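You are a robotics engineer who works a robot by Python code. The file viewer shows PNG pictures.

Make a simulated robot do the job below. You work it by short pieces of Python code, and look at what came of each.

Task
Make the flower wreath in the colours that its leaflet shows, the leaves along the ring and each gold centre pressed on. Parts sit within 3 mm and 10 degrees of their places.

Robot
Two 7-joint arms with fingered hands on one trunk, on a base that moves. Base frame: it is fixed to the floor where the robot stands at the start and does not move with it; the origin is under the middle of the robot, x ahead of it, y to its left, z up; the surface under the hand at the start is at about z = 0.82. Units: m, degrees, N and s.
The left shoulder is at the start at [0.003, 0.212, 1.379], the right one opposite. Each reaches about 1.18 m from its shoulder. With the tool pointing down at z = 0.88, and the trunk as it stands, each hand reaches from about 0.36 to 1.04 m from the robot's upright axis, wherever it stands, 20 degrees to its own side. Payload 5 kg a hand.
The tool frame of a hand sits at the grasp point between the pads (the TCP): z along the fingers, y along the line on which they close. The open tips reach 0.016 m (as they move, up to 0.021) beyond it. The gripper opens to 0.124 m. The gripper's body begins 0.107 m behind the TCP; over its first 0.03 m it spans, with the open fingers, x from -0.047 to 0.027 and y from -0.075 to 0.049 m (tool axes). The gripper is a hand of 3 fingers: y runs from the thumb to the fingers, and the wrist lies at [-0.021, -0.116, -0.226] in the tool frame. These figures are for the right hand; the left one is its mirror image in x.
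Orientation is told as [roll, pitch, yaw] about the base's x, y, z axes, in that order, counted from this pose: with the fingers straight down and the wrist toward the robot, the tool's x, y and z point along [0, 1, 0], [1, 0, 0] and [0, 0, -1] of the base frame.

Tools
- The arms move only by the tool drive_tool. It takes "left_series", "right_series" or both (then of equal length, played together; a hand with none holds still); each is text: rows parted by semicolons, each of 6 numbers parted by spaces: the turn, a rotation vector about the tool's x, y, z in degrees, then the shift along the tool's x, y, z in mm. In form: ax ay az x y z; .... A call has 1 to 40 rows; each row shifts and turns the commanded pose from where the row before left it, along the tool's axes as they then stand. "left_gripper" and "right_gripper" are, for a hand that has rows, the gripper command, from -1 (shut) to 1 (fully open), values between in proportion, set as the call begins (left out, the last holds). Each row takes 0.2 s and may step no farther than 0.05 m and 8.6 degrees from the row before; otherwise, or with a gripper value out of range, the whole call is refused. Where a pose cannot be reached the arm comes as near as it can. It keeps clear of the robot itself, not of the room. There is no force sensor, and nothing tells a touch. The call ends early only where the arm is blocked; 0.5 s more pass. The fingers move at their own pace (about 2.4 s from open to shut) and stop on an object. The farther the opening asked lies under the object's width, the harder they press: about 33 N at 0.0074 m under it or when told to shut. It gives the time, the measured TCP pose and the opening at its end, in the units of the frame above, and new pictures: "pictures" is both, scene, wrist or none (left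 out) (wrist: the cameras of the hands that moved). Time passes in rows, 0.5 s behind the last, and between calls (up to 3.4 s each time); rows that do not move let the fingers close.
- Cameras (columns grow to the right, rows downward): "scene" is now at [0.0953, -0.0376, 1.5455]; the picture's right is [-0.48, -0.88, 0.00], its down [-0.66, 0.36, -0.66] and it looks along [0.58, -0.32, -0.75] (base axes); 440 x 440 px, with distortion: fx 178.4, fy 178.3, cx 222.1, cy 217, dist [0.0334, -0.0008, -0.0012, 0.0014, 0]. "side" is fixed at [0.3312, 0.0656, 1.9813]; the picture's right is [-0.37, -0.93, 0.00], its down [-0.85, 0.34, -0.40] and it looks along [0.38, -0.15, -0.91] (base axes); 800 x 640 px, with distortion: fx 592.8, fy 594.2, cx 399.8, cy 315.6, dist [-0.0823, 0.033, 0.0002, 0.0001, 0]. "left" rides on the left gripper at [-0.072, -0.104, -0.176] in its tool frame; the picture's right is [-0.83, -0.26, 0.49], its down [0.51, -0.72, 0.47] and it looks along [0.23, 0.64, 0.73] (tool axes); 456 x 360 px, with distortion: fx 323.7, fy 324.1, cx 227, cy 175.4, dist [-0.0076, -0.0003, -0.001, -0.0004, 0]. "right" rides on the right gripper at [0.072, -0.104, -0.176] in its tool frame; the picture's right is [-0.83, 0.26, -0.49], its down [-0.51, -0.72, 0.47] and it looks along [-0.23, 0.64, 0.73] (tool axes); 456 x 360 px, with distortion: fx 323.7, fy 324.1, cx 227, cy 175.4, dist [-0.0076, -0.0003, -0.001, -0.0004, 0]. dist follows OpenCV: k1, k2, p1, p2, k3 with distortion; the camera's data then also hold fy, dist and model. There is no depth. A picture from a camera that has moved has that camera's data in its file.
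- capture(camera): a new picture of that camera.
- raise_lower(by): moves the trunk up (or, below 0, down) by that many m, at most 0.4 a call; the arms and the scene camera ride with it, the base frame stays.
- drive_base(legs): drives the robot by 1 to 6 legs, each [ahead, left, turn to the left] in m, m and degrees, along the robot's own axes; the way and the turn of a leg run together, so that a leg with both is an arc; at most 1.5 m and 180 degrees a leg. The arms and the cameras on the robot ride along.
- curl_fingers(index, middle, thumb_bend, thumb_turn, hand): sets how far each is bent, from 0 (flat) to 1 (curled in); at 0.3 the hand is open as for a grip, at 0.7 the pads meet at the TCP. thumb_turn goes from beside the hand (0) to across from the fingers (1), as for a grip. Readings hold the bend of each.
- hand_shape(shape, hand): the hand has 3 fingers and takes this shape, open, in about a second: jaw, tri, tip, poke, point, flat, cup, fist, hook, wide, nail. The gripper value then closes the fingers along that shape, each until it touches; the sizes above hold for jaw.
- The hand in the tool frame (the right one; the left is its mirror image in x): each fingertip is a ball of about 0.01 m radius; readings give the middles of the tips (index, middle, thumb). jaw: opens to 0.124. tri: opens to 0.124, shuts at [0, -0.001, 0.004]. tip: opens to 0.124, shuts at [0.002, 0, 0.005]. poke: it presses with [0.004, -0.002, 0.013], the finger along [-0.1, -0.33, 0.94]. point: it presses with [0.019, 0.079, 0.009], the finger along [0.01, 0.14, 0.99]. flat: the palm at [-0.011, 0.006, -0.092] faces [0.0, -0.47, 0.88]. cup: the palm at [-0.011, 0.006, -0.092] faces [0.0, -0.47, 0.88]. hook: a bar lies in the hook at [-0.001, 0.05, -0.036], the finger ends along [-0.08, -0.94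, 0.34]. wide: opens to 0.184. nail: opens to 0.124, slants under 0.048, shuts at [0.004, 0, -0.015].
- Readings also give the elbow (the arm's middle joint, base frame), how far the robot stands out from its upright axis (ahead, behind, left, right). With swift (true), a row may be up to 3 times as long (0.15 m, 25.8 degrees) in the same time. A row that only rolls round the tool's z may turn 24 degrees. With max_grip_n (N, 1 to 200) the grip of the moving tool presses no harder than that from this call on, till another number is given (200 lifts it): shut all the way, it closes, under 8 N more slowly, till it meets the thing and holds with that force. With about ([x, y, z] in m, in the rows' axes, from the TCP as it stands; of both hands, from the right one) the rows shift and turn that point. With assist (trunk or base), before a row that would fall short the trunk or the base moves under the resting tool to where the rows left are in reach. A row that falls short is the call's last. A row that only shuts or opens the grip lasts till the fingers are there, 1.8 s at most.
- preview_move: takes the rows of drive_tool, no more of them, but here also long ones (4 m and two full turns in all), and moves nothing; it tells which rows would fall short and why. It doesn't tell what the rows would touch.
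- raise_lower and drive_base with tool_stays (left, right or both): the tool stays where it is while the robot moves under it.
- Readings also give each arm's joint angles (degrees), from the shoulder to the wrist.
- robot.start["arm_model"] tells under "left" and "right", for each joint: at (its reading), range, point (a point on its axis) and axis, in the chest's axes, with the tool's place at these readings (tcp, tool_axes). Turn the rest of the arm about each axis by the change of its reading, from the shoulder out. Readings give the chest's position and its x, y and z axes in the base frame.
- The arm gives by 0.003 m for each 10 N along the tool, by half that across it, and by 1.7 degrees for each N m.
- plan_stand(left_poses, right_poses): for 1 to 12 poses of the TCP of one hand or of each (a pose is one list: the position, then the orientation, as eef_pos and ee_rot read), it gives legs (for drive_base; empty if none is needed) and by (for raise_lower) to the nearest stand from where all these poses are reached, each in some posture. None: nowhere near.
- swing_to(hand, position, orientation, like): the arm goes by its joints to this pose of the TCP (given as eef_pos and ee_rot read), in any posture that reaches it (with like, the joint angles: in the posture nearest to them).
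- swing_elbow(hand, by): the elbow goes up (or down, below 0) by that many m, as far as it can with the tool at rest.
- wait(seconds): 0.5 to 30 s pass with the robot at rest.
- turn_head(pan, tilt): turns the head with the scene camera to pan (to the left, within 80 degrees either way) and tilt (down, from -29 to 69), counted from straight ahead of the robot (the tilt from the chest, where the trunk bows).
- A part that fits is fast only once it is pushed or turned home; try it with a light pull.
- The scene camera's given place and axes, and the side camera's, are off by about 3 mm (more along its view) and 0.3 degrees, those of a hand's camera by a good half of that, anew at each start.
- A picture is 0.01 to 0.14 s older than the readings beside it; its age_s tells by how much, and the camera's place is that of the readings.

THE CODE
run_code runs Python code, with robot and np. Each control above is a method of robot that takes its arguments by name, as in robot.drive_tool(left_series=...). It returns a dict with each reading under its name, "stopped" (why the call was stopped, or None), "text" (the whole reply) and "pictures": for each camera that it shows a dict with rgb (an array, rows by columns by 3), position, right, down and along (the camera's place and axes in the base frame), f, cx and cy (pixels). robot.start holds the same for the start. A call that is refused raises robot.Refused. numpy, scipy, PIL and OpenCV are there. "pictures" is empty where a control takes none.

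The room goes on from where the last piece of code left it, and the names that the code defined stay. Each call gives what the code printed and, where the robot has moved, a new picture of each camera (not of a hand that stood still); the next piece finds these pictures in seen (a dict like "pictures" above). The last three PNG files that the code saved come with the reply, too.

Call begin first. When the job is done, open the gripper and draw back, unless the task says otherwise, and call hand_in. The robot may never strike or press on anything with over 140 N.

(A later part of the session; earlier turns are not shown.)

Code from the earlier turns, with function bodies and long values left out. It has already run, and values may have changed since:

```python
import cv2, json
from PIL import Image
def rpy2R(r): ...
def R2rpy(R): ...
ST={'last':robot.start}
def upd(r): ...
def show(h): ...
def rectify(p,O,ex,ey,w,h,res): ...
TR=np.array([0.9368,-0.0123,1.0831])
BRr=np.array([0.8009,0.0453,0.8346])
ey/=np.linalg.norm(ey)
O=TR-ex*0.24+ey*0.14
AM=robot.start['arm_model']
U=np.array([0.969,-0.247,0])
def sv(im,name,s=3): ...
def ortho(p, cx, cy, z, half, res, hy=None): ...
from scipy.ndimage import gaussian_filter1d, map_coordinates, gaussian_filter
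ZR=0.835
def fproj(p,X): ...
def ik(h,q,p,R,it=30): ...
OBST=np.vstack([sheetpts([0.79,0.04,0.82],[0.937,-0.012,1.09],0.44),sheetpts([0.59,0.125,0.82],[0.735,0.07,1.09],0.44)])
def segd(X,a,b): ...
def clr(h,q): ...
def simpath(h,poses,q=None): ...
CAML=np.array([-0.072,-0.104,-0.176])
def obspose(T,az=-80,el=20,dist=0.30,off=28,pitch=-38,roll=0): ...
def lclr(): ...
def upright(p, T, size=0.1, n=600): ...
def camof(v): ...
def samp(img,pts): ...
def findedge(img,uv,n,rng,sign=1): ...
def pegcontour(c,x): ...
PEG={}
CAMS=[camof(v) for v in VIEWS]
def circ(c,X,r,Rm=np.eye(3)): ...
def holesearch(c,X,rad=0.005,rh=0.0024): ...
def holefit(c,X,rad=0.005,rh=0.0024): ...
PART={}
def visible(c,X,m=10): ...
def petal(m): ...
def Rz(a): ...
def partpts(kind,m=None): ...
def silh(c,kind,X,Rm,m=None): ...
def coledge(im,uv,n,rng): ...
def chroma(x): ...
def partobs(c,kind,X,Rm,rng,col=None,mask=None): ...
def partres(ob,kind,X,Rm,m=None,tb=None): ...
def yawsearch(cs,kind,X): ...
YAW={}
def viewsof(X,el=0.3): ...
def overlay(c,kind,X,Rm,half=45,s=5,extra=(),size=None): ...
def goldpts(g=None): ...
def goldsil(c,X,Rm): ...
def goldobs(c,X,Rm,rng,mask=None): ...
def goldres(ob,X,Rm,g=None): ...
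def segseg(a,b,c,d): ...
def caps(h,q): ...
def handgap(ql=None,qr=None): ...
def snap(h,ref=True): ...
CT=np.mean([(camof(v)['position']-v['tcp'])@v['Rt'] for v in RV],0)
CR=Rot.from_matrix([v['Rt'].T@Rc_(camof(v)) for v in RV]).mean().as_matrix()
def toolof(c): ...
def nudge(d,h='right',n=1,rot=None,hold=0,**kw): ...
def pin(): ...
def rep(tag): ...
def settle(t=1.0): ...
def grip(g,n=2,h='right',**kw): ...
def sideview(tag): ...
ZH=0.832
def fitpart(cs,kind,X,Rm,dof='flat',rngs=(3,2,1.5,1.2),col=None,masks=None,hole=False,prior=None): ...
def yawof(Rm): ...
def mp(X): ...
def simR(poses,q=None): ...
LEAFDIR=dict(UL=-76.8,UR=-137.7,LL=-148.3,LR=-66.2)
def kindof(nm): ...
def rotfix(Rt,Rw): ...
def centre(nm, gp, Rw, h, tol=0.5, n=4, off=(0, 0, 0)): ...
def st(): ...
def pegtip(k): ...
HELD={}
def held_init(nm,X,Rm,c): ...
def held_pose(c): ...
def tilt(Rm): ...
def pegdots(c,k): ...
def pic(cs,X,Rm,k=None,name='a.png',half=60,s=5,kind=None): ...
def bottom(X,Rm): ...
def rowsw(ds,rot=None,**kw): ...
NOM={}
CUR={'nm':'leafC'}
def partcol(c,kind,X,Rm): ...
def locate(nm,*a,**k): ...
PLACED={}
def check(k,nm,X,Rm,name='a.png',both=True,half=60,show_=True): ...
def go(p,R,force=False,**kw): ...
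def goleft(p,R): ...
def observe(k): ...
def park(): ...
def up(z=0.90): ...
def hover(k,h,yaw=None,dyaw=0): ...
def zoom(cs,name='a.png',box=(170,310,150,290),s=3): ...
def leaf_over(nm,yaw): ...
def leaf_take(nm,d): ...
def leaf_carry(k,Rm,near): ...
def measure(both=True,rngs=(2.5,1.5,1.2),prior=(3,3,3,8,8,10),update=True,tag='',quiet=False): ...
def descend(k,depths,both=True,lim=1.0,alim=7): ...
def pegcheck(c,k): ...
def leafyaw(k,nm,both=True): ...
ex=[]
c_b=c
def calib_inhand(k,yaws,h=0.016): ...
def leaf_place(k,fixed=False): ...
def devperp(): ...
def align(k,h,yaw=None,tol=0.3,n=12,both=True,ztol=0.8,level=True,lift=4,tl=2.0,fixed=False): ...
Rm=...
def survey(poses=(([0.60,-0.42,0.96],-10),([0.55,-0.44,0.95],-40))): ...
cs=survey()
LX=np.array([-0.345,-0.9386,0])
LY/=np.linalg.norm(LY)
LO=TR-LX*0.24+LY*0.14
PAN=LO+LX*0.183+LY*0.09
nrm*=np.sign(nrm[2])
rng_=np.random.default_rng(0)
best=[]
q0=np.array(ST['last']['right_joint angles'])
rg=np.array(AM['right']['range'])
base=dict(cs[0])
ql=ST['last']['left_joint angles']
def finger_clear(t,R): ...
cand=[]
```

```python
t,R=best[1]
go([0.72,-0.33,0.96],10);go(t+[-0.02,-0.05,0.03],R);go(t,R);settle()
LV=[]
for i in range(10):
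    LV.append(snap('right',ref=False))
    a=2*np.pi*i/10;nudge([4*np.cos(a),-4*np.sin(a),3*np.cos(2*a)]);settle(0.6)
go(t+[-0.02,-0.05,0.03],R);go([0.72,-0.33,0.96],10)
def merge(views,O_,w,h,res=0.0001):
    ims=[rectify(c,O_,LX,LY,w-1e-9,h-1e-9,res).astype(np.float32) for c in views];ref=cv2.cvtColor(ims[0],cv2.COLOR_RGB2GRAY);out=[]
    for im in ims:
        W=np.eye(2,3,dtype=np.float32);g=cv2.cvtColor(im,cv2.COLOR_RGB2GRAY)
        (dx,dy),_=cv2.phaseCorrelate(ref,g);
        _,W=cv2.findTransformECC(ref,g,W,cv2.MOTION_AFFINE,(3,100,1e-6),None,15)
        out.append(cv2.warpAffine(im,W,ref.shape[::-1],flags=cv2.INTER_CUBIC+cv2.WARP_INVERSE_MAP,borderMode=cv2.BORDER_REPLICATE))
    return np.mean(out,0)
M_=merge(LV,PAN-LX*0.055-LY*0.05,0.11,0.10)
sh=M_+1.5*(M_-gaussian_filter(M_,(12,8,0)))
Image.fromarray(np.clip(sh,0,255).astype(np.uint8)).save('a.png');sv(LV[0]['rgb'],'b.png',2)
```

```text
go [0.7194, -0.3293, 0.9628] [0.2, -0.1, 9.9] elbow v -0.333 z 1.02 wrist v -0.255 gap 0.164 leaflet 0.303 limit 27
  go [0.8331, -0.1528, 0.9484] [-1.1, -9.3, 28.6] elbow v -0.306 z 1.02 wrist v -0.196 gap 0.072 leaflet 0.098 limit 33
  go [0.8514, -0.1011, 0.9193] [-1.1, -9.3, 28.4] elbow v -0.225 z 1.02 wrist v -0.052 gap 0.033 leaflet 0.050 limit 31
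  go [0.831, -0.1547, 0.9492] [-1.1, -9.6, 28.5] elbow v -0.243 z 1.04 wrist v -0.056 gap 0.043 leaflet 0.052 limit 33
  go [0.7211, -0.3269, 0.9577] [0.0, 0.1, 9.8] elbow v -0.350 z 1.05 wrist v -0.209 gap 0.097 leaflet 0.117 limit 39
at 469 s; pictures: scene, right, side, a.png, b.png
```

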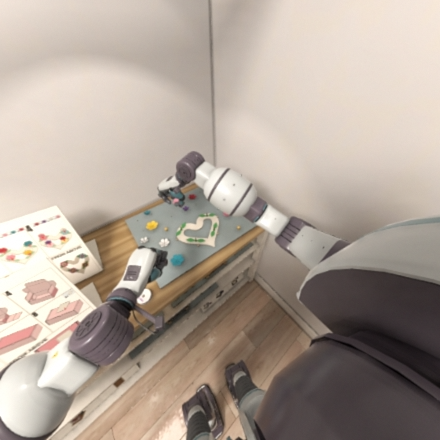

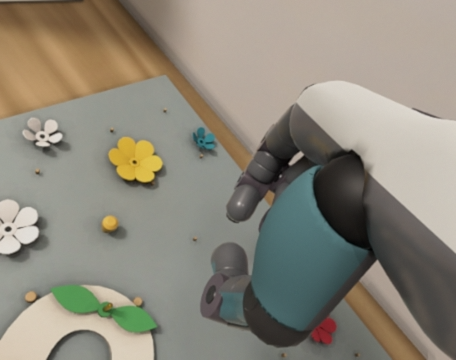

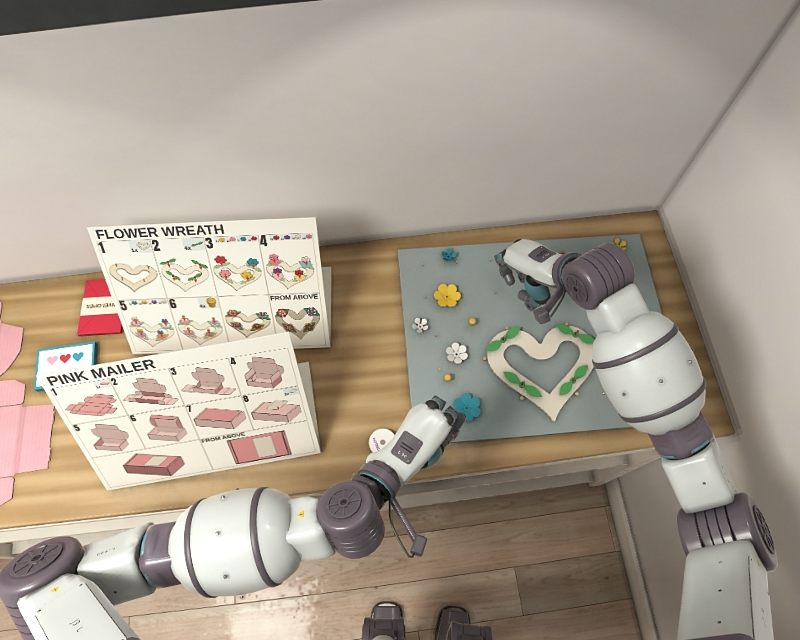

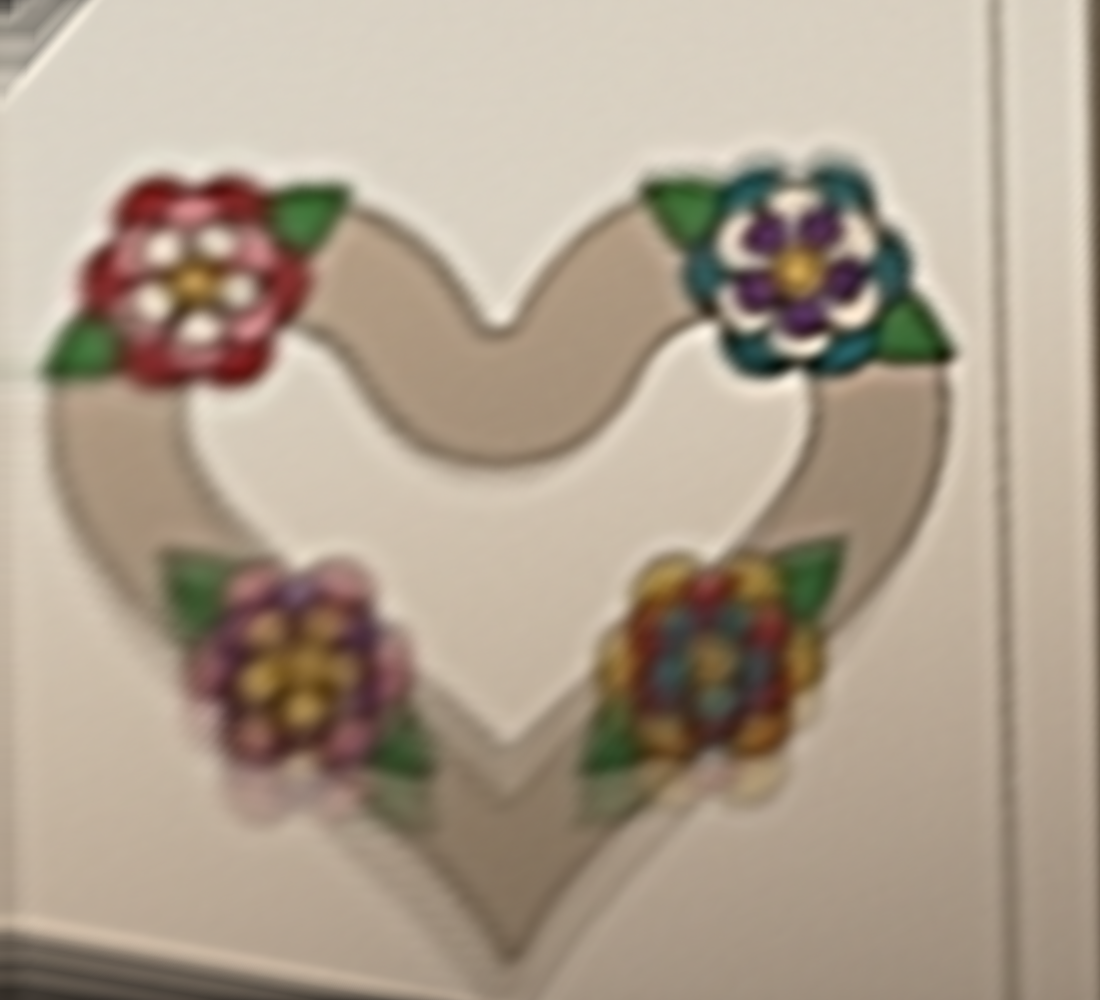

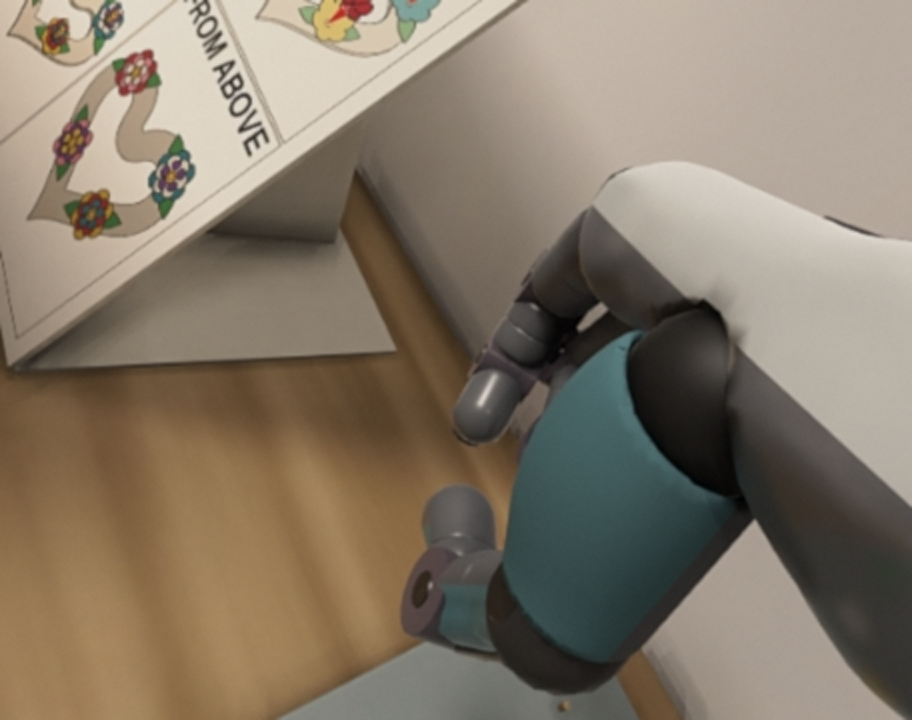

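```python
TYAW=dict(L=12.75,M=42.75,S=18.75)
GPT=np.array([0.0005,-0.0005,0.0045])
CUR['nm']=None
for nm in ('L_teal','M_pink'):
    X=PART[nm];cs_=[c for c in CAMS if c['hand']=='right' and visible(c,X,20) and all(visible(c,X+d,2) for d in ([.02,0,0],[-.02,0,0],[0,.02,0],[0,-.02,0]))]
    if cs_: NOM[nm]=np.median([partcol(c,nm[0],X,Rz(YAW[nm])) for c in cs_],0)
NOM.setdefault('L_teal',np.array([50.,115,125]));NOM.setdefault('M_pink',NOM['L_pink']);print(NOM['L_teal'],NOM['M_pink'])
RMASK=np.zeros((360,456),np.uint8);cv2.fillPoly(RMASK,[np.array([(250,235),(262,205),(285,180),(300,80),(456,80),(456,360),(235,360),(238,275)])],1)
_fp=fitpart
def fitpart(cs,kind,X,Rm,**kw):
    kw.setdefault('masks',[RMASK if c.get('hand')=='right' else None for c in cs]);return _fp(cs,kind,X,Rm,**kw)
def gval(gap): return float(np.interp(gap,[0,13.9,34.6,50,67.9,124],[-1,-0.8,-0.45,-0.2,0.1,1]))
def flower_over(nm,yaw,gap,off=(0,0,0)):
    Rw=rpy2R([0,0,yaw]);X=PART[nm];up(0.91)
    go(X-Rw@GPT+[0,0,0.085],Rw,grip=gval(gap));settle(0.8)
    c,X,Rm,inf=locate(nm,search=True);print('  seen',X*1000,yawof(Rm),inf['n'],inf['med'])
    if inf['n'][0]>12 and inf['med']<0.3: PART[nm]=X;YAW[nm]=yawof(Rm)
    go(PART[nm]-Rw@GPT+[0,0,0.026],Rw);settle()
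    c,X,Rm,d=centre(nm,GPT,Rw,0.024,tol=0.8,off=off);st()
    t,Rt=toolof(c);f=np.array(ST['last']['right_fingertips'])[[0,2]]@Rt.T+t
    im=overlay(c,nm[0],X,Rm,85,4,extra=[(circ(c,np.r_[b[:2],ZH+0.0075],0.010)[0],(255,0,0)) for b in f])
    return c,X,Rm,d,im
r=upd(robot.hand_shape(shape='tip',hand='right'))
c,X,Rm,d,im=flower_over('L_teal',10.7,59);Image.fromarray(im).save('a.png')
```

```text
[ 50. 115. 125.] [200.5 124.  134.5]
Traceback (most recent call last):
  File "code55", line 25, in <module>
    c,X,Rm,d,im=flower_over('L_teal',10.7,59);Image.fromarray(im).save('a.png')
                ~~~~~~~~~~~^^^^^^^^^^^^^^^^^^
  File "code55", line 16, in flower_over
    go(X-Rw@GPT+[0,0,0.085],Rw,grip=gval(gap));settle(0.8)
    ~~^^^^^^^^^^^^^^^^^^^^^^^^^^^^^^^^^^^^^^^^
  File "code38", line 10, in go
    if not force and (ev<-0.45 or wv<-0.455 or hg<0.015 or lf<0.03 or lim<2): raise RuntimeError('unsafe '+msg+str(q.round()))
                                                                              ^^^^^^^^^^^^^^^^^^^^^^^^^^^^^^^^^^^^^^^^^^^^^^^^
RuntimeError: unsafe elbow v -0.351 z 0.99 wrist v -0.194 gap 0.005 leaflet 0.211 limit 20[ 25.  31. -37. 124.  30. -79.  15.]
at 470 s; pictures: scene, right, side
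```

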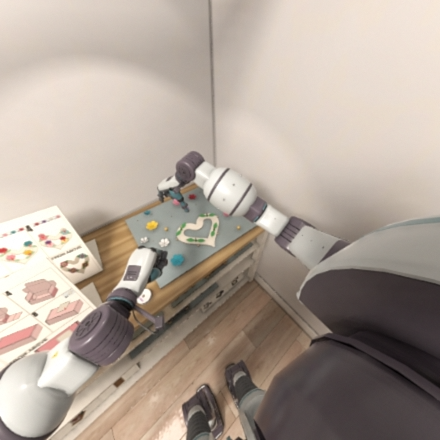

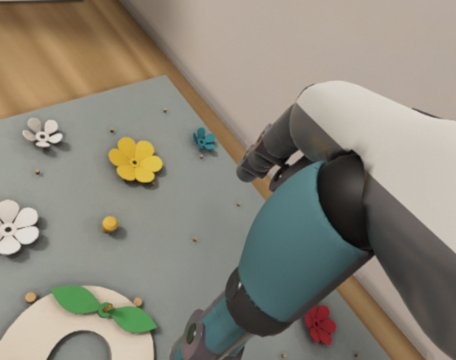

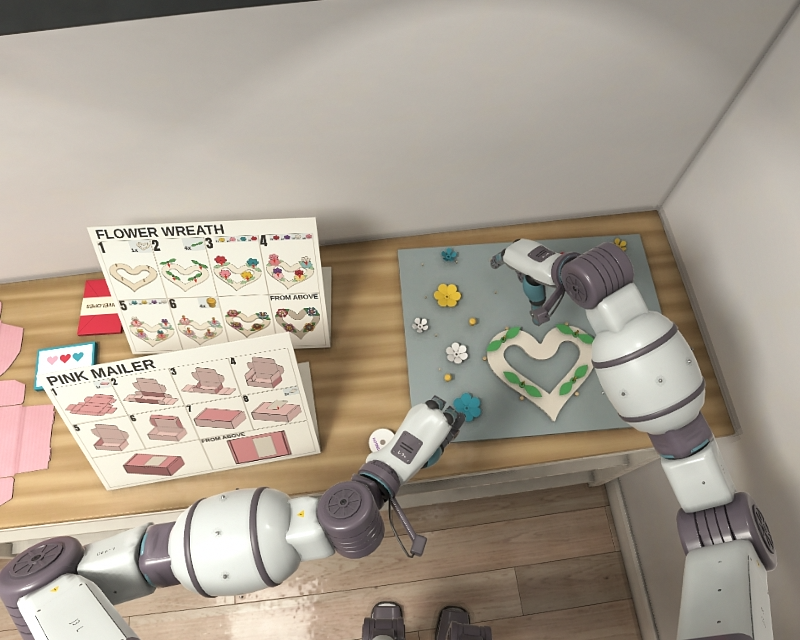

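```python
PARK2=(np.array([0.51,0.0,0.92]),rpy2R([0,-36,-55]))
q=simpath('left',[([0.53,-0.07,0.94],PARK2[1]),PARK2])
for p,y in [([0.57,-0.167,0.845],10.7),([0.57,-0.167,0.91],10.7),([0.64,-0.155,0.845],10),([0.68,-0.19,0.845],16)]:
    print(handgap(q,ik('right',ST['last']['right_joint angles'],np.array(p),rpy2R([0,0,y]),60)))
if q[3]<141:
    goleft(np.array([0.53,-0.07,0.94]),PARK2[1]);goleft(*PARK2);show('left');print(lclr())
    c,X,Rm,d,im=flower_over('L_teal',10.7,59);Image.fromarray(im).save('a.png')
```

```text
[ 0.53 -0.07  0.94] [ 21.  52. -64. 136. -31. -46.  71.] min 0.125 {'leaflet': np.float64(0.125), 'elbow': array([0.457, 0.568, 1.076]), 'ev': np.float64(0.664), 'eu': np.float64(0.303), 'wrist': array([0.418, 0.128, 1.054])}
[0.51 0.   0.92] [ 11.  61. -62. 138. -43. -41.  82.] min 0.093 {'leaflet': np.float64(0.093), 'elbow': array([0.426, 0.631, 1.122]), 'ev': np.float64(0.717), 'eu': np.float64(0.257), 'wrist': array([0.398, 0.198, 1.034])}
0.089
0.107
0.068
0.117
left pos [0.5068, -0.0, 0.9186] rot [-0.4, -36.2, -54.7] open 0.0 q [10.7, 60.9, -61.4, 138.0, -43.8, -40.9, 82.1] t 474.4
{'leaflet': np.float64(0.095), 'elbow': array([0.424, 0.632, 1.121]), 'ev': np.float64(0.717), 'eu': np.float64(0.255), 'wrist': array([0.396, 0.199, 1.033])}
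  go [0.5717, -0.1666, 0.9239] [0.2, -0.1, 10.7] elbow v -0.351 z 0.99 wrist v -0.194 gap 0.113 leaflet 0.211 limit 20
  seen [ 568.9726 -166.3706  831.9987] 40.82522504978666 [47] 0.16
  go [0.5681, -0.1669, 0.8614] [0.2, 0.0, 10.8] elbow v -0.344 z 0.98 wrist v -0.090 gap 0.097 leaflet 0.212 limit 20
  L_teal [ 569.4 -166.4  831.6] yaw 40.9 [37] 0.15 ring 88 err [ 2.6  -1.65 -1.04] [-0.2  0.1  0.1]
  L_teal [ 569.6 -166.6  831.2] yaw 40.8 [45] 0.15 ring 90 err [ 1.09  0.74 -0.39] [-0.2  0.1  0.1]
  L_teal [ 569.4 -166.2  831.5] yaw 40.8 [33] 0.13 ring 88 err [-0.26 -0.5  -0.81] [-0.2  0.1  0. ]
  L_teal [ 569.2 -166.7  831.6] yaw 40.8 [40] 0.17 ring 86 err [-1.48  0.54  1.15] [-0.2  0.2  0. ]
  pos [0.5714, -0.1688, 0.8586] [0.2, 0.0, 10.8] open 59.4 idx [ 0.8 38.5  4.7] thb [  0.1 -41.7   2.7]
at 483 s; pictures: scene, right, left, side, a.png
```

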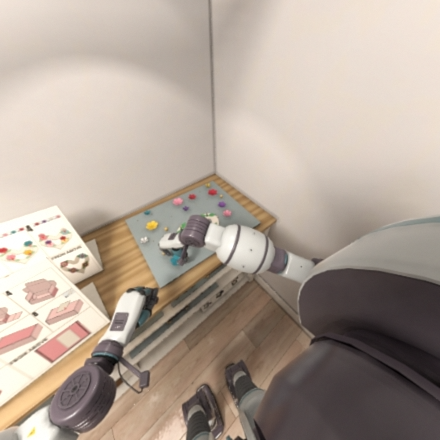

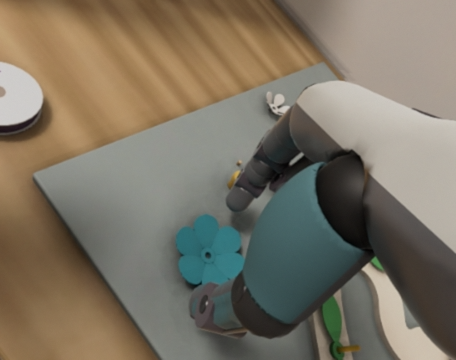

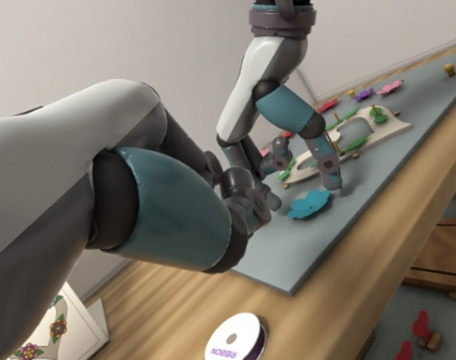

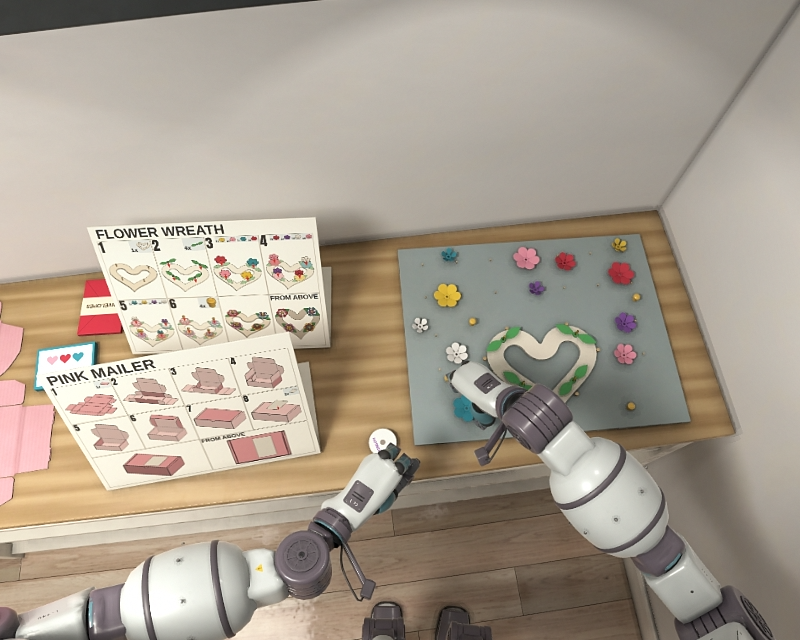

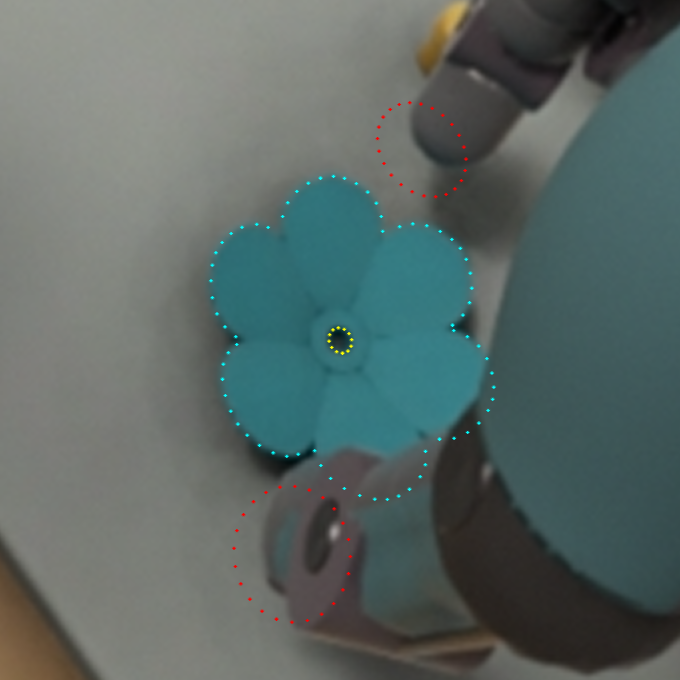

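```python
def flower_take(nm,d,hz=7.8,force=4,gp=None,shut=-1):
    gp=GPT if gp is None else gp
    nudge([d[0]*.6,d[1]*.6,d[2]-24+hz+3],n=3);settle(0.7)
    c0,X0,Rm0,inf=locate(nm,free=True);t,Rt=toolof(c0);e=(X0+[0,0,hz/1000]-t-Rt@gp)*1000;print('  left to go',e.round(2))
    nudge([e[0]*.6,e[1]*.6,np.clip(e[2],-4.5,-1.5)],n=2);settle(0.7)
    c1,X1,Rm1,inf=locate(nm,free=True);t,Rt=toolof(c1);print('  part in tool',((X1-t)@Rt*1000).round(2));st()
    grip(shut,1,max_grip_n=force);settle(0.8);st();c2=snap('right')
    held_init(nm,X1,Rm1,c1)
    cs,X,Rm=measure(False,rngs=(4,3,2,1.5),prior=(2,2,1,6,6,10),tag='shut')
    nudge([0,0,24],n=4);settle(0.8);st()
    cs,X,Rm=measure(False,rngs=(4,3,2,1.5),prior=(1.5,1.5,1,6,6,10),tag='lifted')
    Image.fromarray(np.hstack([cv2.resize(c['rgb'][170:320,150:300],None,fx=3,fy=3,interpolation=cv2.INTER_CUBIC) for c in (c1,c2)]+[overlay(cs[0],nm[0],X,Rm,75,3)])).save('a.png')
    return cs,X,Rm
cs,X,Rm=flower_take('L_teal',d)
```

```text
left to go [-0.02  0.69 -3.62]
  part in tool [ 0.62 -0.07 13.33]
  pos [0.5704, -0.168, 0.8453] [0.1, 0.0, 10.8] open 59.0 idx [-0.1 38.3  5.9] thb [  0.1 -41.7   2.7]
  pos [0.5721, -0.1685, 0.8451] [0.0, -0.1, 10.6] open 43.9 idx [ 1.7 32.4  4.8] thb [  0.1 -33.6   3.4]
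  shut X [ 570.8  -167.01  831.3 ] yaw 41.3 tilt [ 0.  -0.4] inhand [ 0.2  0.5 14. ] n [26] med 0.12 sd [0.51 0.17 0.71 0.63 0.46 0.25] ring [76]
  pos [0.5713, -0.1687, 0.869] [-0.1, 0.2, 10.7] open 0.1 idx [4.4 6.1 6.1] thb [  0.  -12.9   4.2]
  lifted X [ 570.33 -168.48  854.47] yaw 57.0 tilt [ 1.3 -2.8] inhand [-1.   0.2 13.8] n [4] med 0.17 sd [1.28 1.15 0.97 3.68 3.3  2.49] ring [134]
at 490 s; pictures: scene, right, side, a.png
```

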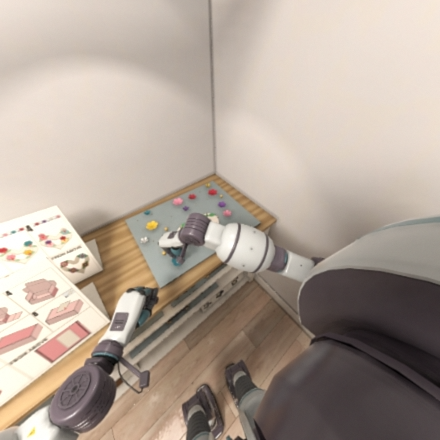

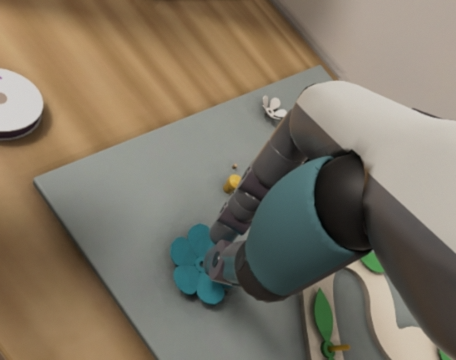

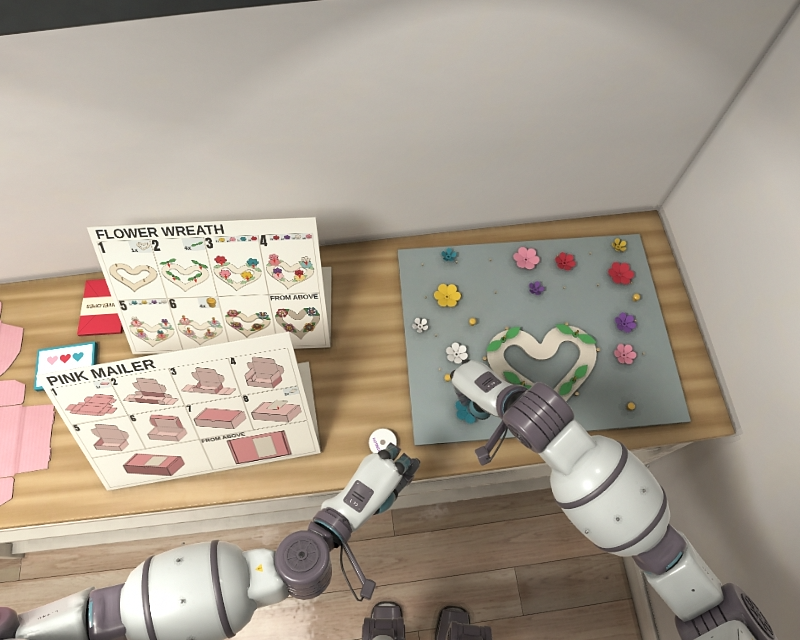

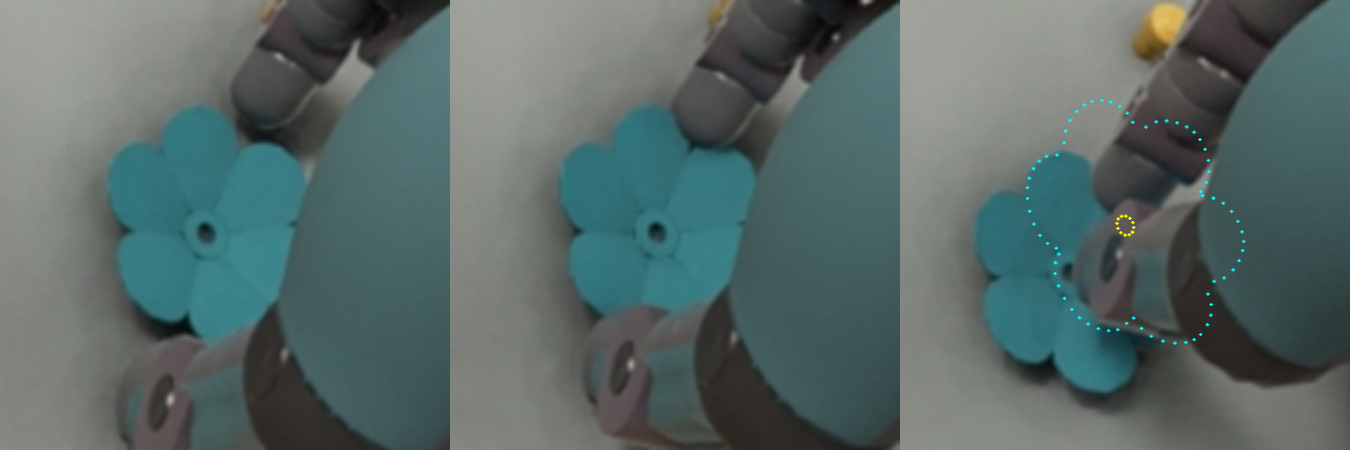

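```python
def flower_over(nm,yaw,gap,pitch=-1.2,gp=None):
    gp=GPT if gp is None else gp
    Rw=rpy2R([0,pitch,yaw]);X=PART[nm];up(0.90)
    go(X-Rw@gp+[0,0,0.07],Rw,grip=gval(gap));settle(0.8)
    c,X,Rm,inf=locate(nm,search=True);print('  seen',X*1000,round(yawof(Rm),1),inf['n'],inf['med'])
    if inf['n'][0]>12 and inf['med']<0.3: PART[nm]=X;YAW[nm]=yawof(Rm)
    go(PART[nm]-Rw@gp+[0,0,0.026],Rw);settle()
    c,X,Rm,d=centre(nm,gp,Rw,0.024,tol=0.8);st()
    t,Rt=toolof(c);f=np.array(ST['last']['right_fingertips'])[[0,2]]@Rt.T+t
    im=overlay(c,nm[0],X,Rm,85,4,extra=[(circ(c,np.r_[b[:2],ZH+0.0075],0.010)[0],(255,0,0)) for b in f])
    return c,X,Rm,d,im
def locate(nm,c=None,search=False,free=False):
    CUR['nm']=nm;c=c or snap('right');k=kindof(nm);X=PART[nm].copy();Rm=Rz(YAW.get(nm,0))
    zs=0.02 if (not free or c['n']>60) else 0.4
    X,Rm,inf=fitpart([c],k,X,Rm,rngs=(5,3,2,1.5,1.2) if search else (3,2,1.5,1.2),prior=[10,10,zs,.02,.02,30])
    return c,X,Rm,inf
def flower_take(nm,d,hz=6.5,force=3,gp=None,shut=-1):
    gp=GPT if gp is None else gp
    nudge([d[0]*.6,d[1]*.6,d[2]-24+hz+4],n=3);settle(0.7)
    c0,X0,Rm0,inf=locate(nm,free=True);t,Rt=toolof(c0);e=(X0+[0,0,hz/1000]-t-Rt@gp)*1000;print('  left to go',e.round(2))
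    nudge([e[0]*.6,e[1]*.6,np.clip(e[2],-5.5,-2.5)],n=2);settle(0.7)
    c1,X1,Rm1,inf=locate(nm,free=True);t,Rt=toolof(c1);print('  part in tool',((X1-t)@Rt*1000).round(2));st()
    grip(shut,1,max_grip_n=force);settle(0.8);st();c2=snap('right')
    held_init(nm,X1,Rm1,c1)
    cs,X,Rm=measure(False,rngs=(4,3,2,1.5),prior=(2,2,0.5,6,6,10),tag='shut')
    nudge([0,0,5],n=3);settle(0.8);st()
    cs,X,Rm=measure(False,rngs=(4,3,2,1.5),prior=(1.5,1.5,1,6,6,10),tag='5 up')
    nudge([0,0,20],n=4);settle(0.8);st()
    cs,X,Rm=measure(False,rngs=(4,3,2,1.5),prior=(1.5,1.5,1,6,6,10),tag='lifted')
    Image.fromarray(np.hstack([cv2.resize(c['rgb'][170:320,150:300],None,fx=3,fy=3,interpolation=cv2.INTER_CUBIC) for c in (c1,c2)]+[overlay(cs[0],nm[0],X,Rm,75,3)])).save('a.png')
    return cs,X,Rm
c,X,Rm,d,im=flower_over('L_teal',41,68);Image.fromarray(im).save('b.png')
if abs((yawof(Rm)-41+30)%60-30)<3: cs,X,Rm=flower_take('L_teal',d)
```

```text
go [0.5704, -0.1645, 0.9063] [-0.1, -1.5, 40.9] elbow v -0.386 z 1.03 wrist v -0.132 gap 0.105 leaflet 0.211 limit 22
  seen [ 564.3012 -168.7446  831.9969] 42.6 [41] 0.16
  go [0.5634, -0.1703, 0.8615] [0.1, -1.1, 40.9] elbow v -0.385 z 1.02 wrist v -0.135 gap 0.103 leaflet 0.210 limit 27
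  L_teal [ 564.2 -168.8  831.6] yaw 42.6 [43] 0.15 ring 51 err [ 1.99 -0.4  -0.13] [-0.1  0.   0.1]
  L_teal [ 564.  -168.7  831.7] yaw 43.0 [40] 0.14 ring 45 err [-0.29 -0.84 -0.23] [-0.  -0.   0.1]
  L_teal [ 564.5 -168.8  831.7] yaw 42.9 [44] 0.13 ring 45 err [-0.1   0.61  1.08] [-0.1  0.   0.2]
  L_teal [ 564.3 -168.3  831.9] yaw 42.9 [41] 0.11 ring 42 err [ 0.54  0.23 -1.24] [-0.1 -0.1  0.2]
  pos [0.5662, -0.1698, 0.8621] [0.0, -1.2, 40.7] open 68.4 idx [ 0.3 43.   4.5] thb [ -0.2 -45.2   3.7]
  left to go [-0.31  0.46 -4.11]
  part in tool [ 1.   -0.63 13.2 ]
  pos [0.567, -0.1694, 0.8452] [0.1, -0.9, 40.8] open 68.4 idx [ 0.3 43.   4.5] thb [ -0.2 -44.7   3. ]
  pos [0.5649, -0.1708, 0.8452] [0.1, -0.8, 40.7] open 42.9 idx [ 0.6 29.3  6.2] thb [ -0.2 -38.8   3.9]
  shut X [ 563.82 -169.1   832.59] yaw 40.7 tilt [-2.7 -7.9] inhand [ 0.5 -1.  13.1] n [5] med 0.13 sd [1.35 0.72 0.5  4.33 4.56 2.29] ring [54]
  pos [0.5647, -0.1697, 0.8501] [0.0, -1.3, 40.7] open 8.1 idx [ 3.5 13.1  6.2] thb [ -0.2 -18.9   4.1]
  5 up X [ 563.   -170.52  835.3 ] yaw 40.9 tilt [  1.5 -14.1] inhand [-0.  -2.5 13.5] n [6] med 0.1 sd [0.81 1.1  0.94 3.87 2.04 2.38] ring [53]
  pos [0.5654, -0.1704, 0.8684] [0.0, -1.3, 40.7] open 1.4 idx [ 3.  12.1  5. ] thb [ 0.  -7.5  2.6]
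  lifted X [ 564.32 -166.98  855.56] yaw 51.0 tilt [ 3.6 -8.3] inhand [ 1.4  0.7 13.3] n [14] med 0.25 sd [0.77 0.33 0.91 1.28 1.63 0.95] ring [49]
at 509 s; pictures: scene, right, side, b.png, a.png
```

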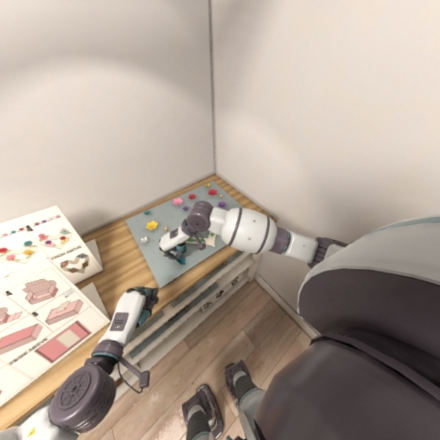

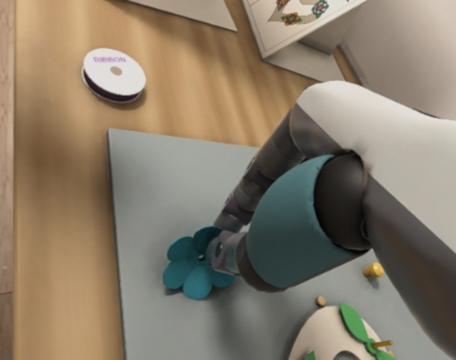

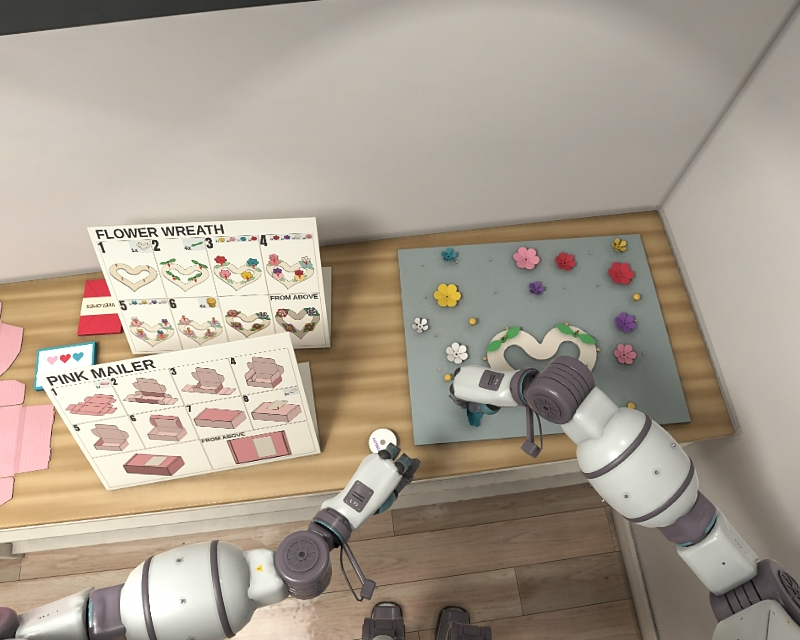

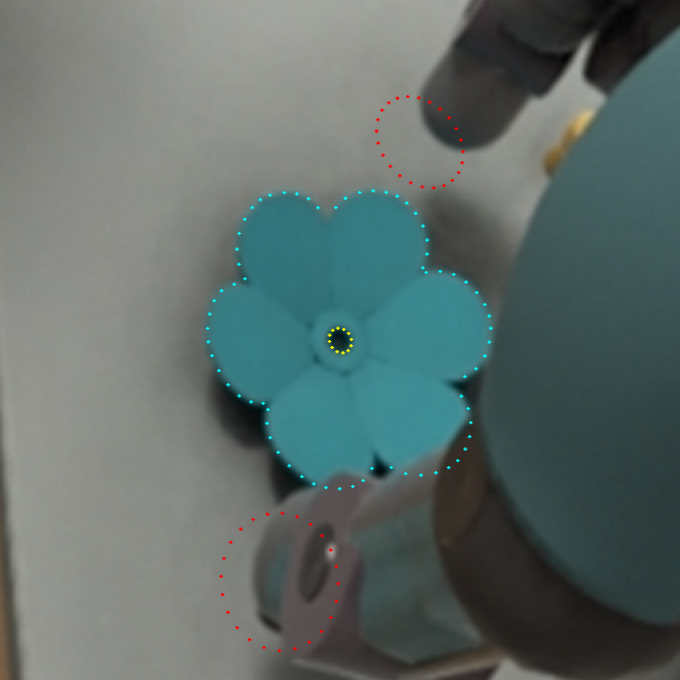

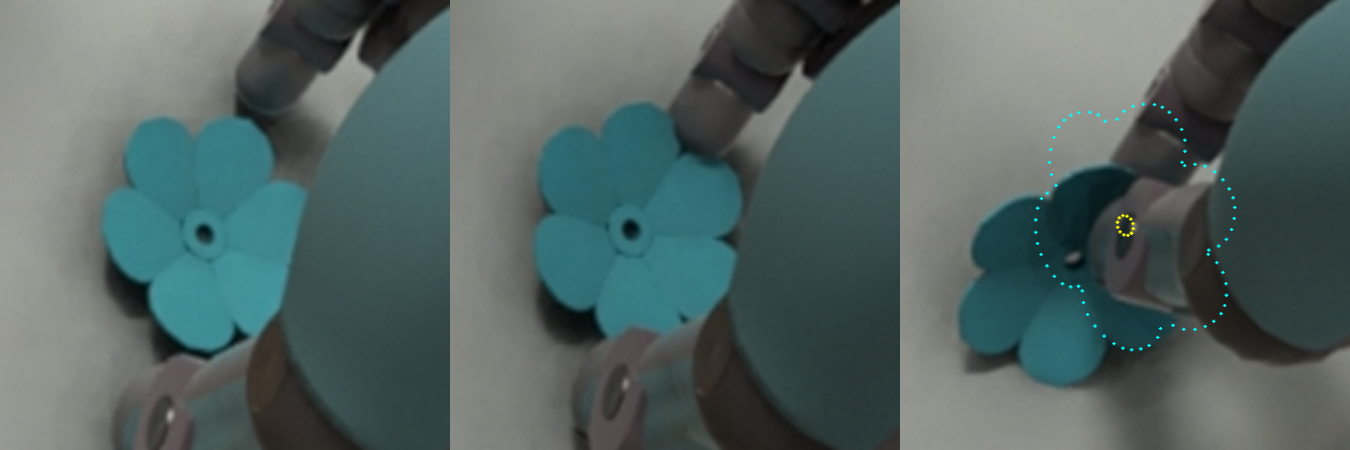

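```python
cl=snap('left');cr=snap('right')
T=np.array([0.565,-0.168,0.85])
Image.fromarray(np.hstack([upright(cl,T,0.13,650),upright(cr,T,0.13,650)])).save('a.png')
```

```text
at 509 s; pictures: a.png
```

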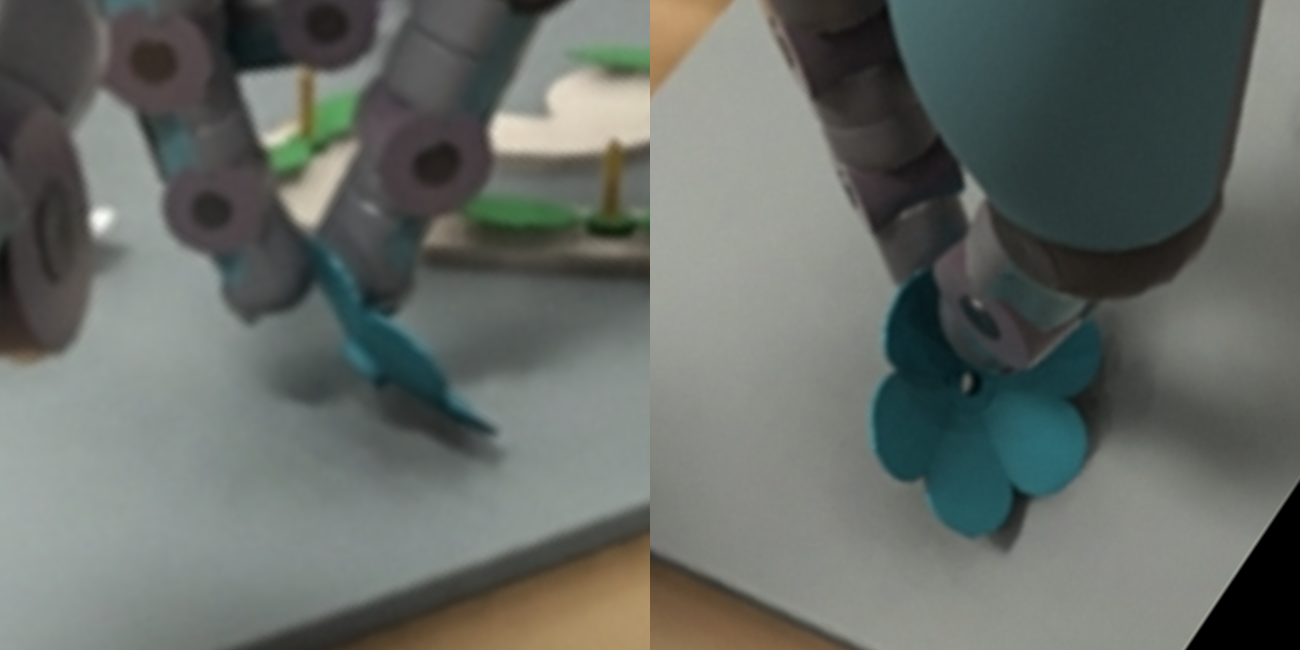

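```python
nudge([0,0,-14],n=7);settle(0.5);c_a=snap('left')
grip(-0.8,2);settle(0.3);c_b=snap('left');grip(-0.6,2);nudge([0,0,40],n=6);grip(gval(68),1);settle(0.8)
cr=snap('right');cl=snap('left')
Image.fromarray(np.hstack([upright(c,T,0.13,430) for c in (c_a,c_b,cl)])).save('a.png')
Image.fromarray(ortho(cr,0.55,-0.175,ZH,0.07,0.00025)).save('b.png')
```

```text
Traceback (most recent call last):
  File "code60", line 2, in <module>
    grip(-0.8,2);settle(0.3);c_b=snap('left');grip(-0.6,2);nudge([0,0,40],n=6);grip(gval(68),1);settle(0.8)
                 ~~~~~~^^^^^
  File "code27", line 1, in settle
    def settle(t=1.0): return upd(robot.wait(seconds=t))
                                  ~~~~~~~~~~^^^^^^^^^^^
Refused: 0.3 is not a number from 0.5 to 30
at 513 s; pictures: scene, right, side
```

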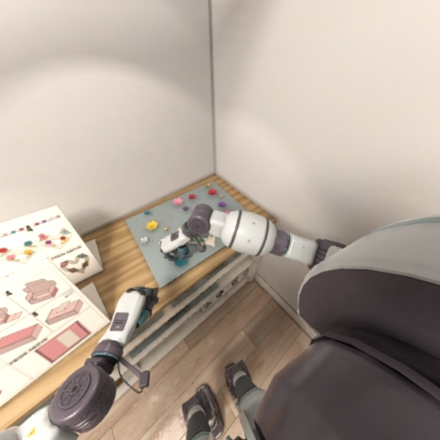

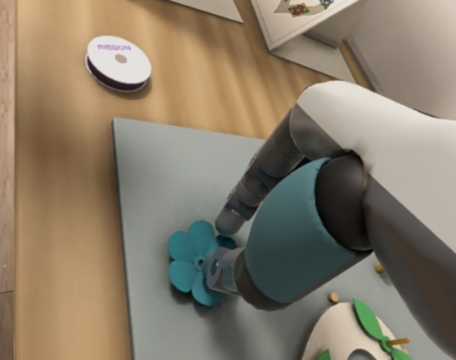

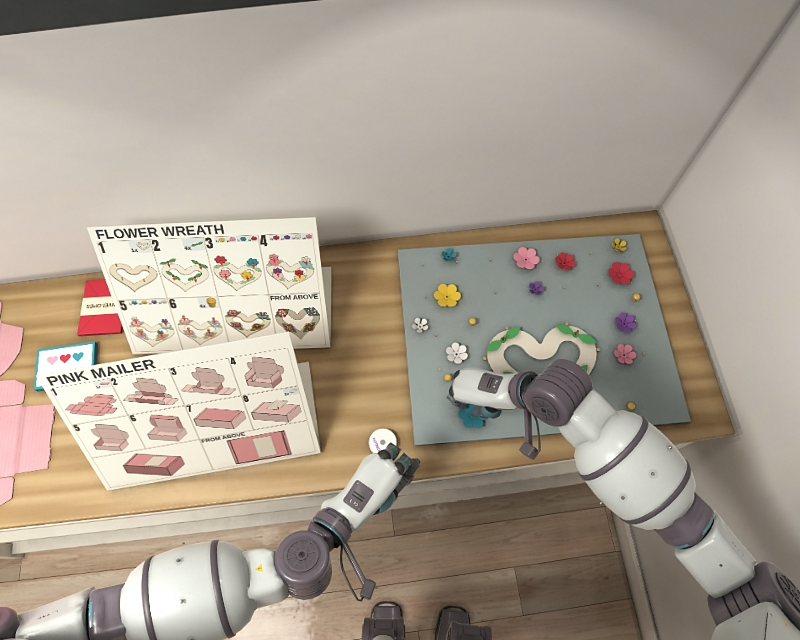

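```python
nudge([0,0,45],n=6);r=upd(robot.hand_shape(shape='nail',hand='right'));grip(-0.2,1);settle(0.8);st()
def refind(nm,guess,rad=0.02):
    CUR['nm']=nm;c=snap('right');k=nm[0];X,rr,sc,md=holefit(c,np.r_[guess[:2],ZH],rad)
    X,Rm,inf=fitpart([c],k,X,Rz(yawsearch([c],k,X)));PART[nm]=X;YAW[nm]=yawof(Rm);print(' found',nm,X*1000,round(YAW[nm],1),inf['n'],inf['med']);return c,X,Rm
c,X,Rm=refind('L_teal',[0.55,-0.178])
Image.fromarray(overlay(c,'L',X,Rm,70,4)).save('b.png')
```

```text
pos [0.5658, -0.1717, 0.8979] [0.1, -1.3, 40.9] open 49.7 idx [  3.   34.2 -13.5] thb [  1.8 -35.5 -14.7]
 found L_teal [ 552.987  -171.3857  831.9991] 5.8 [53] 0.16
at 518 s; pictures: scene, right, side, b.png
```

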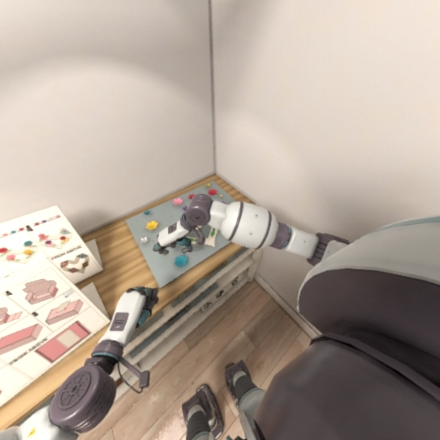

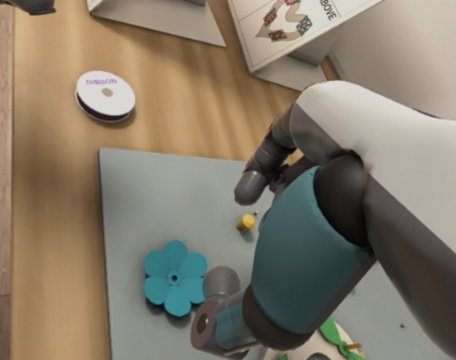

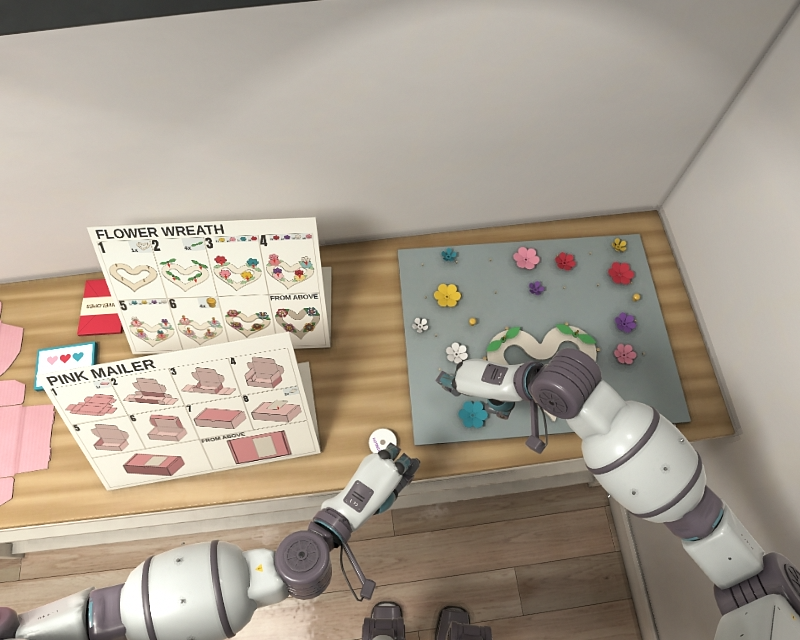

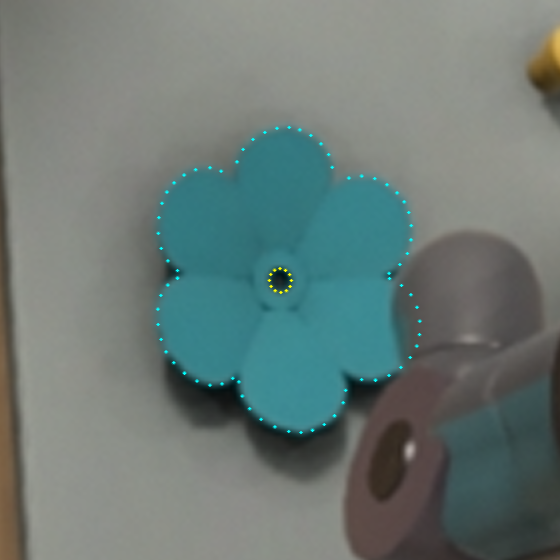

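```python
GPB=np.array([0.003,-0.0005,-0.0148])
p,R=obspose(PART['L_teal']+[0,0,0.005],az=-54,el=20,dist=0.29,off=26,pitch=-42);print(p,p+R@CAML)
q=simpath('left',[(p,R)])
def flower_over(nm,yaw,g,pitch=-1.3,gp=None,h=0.028):
    gp=GPB if gp is None else gp
    Rw=rpy2R([0,pitch,yaw]);X=PART[nm];up(0.885)
    go(X-Rw@gp+[0,0,0.075],Rw,grip=g);settle(0.8)
    c,X,Rm,inf=locate(nm,search=True);print('  seen',X*1000,round(yawof(Rm),1),inf['n'],inf['med'])
    if inf['n'][0]>12 and inf['med']<0.3: PART[nm]=X;YAW[nm]=yawof(Rm)
    go(PART[nm]-Rw@gp+[0,0,h+0.002],Rw);settle()
    c,X,Rm,d=centre(nm,gp,Rw,h,tol=0.8);st()
    t,Rt=toolof(c);f=np.array(ST['last']['right_fingertips'])[[0,2]]@Rt.T+t
    im=overlay(c,nm[0],X,Rm,85,4,extra=[(circ(c,np.r_[b[:2],ZH+0.0075],0.006)[0],(255,0,0)) for b in f])
    return c,X,Rm,d,im
if q[3]<142 and p[2]>0.872: goleft(p,R);show('left')
c,X,Rm,d,im=flower_over('L_teal',35.8,-0.2)
nudge([d[0]*.6,d[1]*.6,d[2]-28+12.8],n=4);settle();st()
def side(cl=None,cr=None,w=0.11,res=0.0002,z0=-0.035,hh=0.06):
    cl=cl or snap('left');cr=cr or snap('right');t,Rt=toolof(cr)
    return rectify(cl,t+Rt@[0.003,w/2,z0],-Rt[:,1],Rt[:,2],w-1e-9,hh-1e-9,res)
c1,X1,Rm1,inf=locate('L_teal',free=True);t,Rt=toolof(c1);print((X1-t)@Rt*1000,handgap())
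Image.fromarray(side()).save('a.png');Image.fromarray(overlay(c1,'L',X1,Rm1,75,4)).save('b.png')
```

```text
[ 0.5859 -0.0279  0.875 ] [0.3928 0.0491 0.9362]
[ 0.5859 -0.0279  0.875 ] [  9.  50. -57. 126. -54. -46.  89.] min 0.055 {'leaflet': np.float64(0.055), 'elbow': array([0.399, 0.581, 1.049]), 'ev': np.float64(0.661), 'eu': np.float64(0.243), 'wrist': array([0.424, 0.146, 0.965])}
left pos [0.5856, -0.0295, 0.8749] rot [0.0, -41.7, -42.2] open 0.0 q [10.2, 50.2, -58.2, 126.2, -53.9, -46.9, 89.2] t 519.0
  go [0.5534, -0.1722, 0.894] [0.1, -1.2, 36.0] elbow v -0.393 z 1.02 wrist v -0.138 gap 0.065 leaflet 0.218 limit 25
  seen [ 551.7717 -171.4419  831.9982] 5.6 [41] 0.11
  go [0.5541, -0.1728, 0.8453] [-0.1, -1.1, 36.0] elbow v -0.392 z 1.02 wrist v -0.138 gap 0.066 leaflet 0.222 limit 25
  L_teal [ 551.7 -171.6  831.5] yaw 5.7 [34] 0.14 ring 53 err [ 1.57 -1.3  -0.13] [ 0.2 -0.  -0.2]
  L_teal [ 551.9 -171.6  831.6] yaw 5.6 [41] 0.13 ring 54 err [ 0.24  0.44 -0.11] [ 0.1 -0.1 -0.2]
  pos [0.5556, -0.1744, 0.8443] [-0.2, -1.1, 36.0] open 49.7 idx [  3.   34.2 -13.5] thb [  1.8 -35.5 -14.7]
  pos [0.5549, -0.1735, 0.8303] [-0.2, -1.1, 36.0] open 49.7 idx [  3.   34.2 -13.5] thb [  1.8 -35.5 -14.7]
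[ 2.6909 -1.5799 -1.3123] 0.071
at 526 s; pictures: scene, right, left, side, a.png, b.png
```

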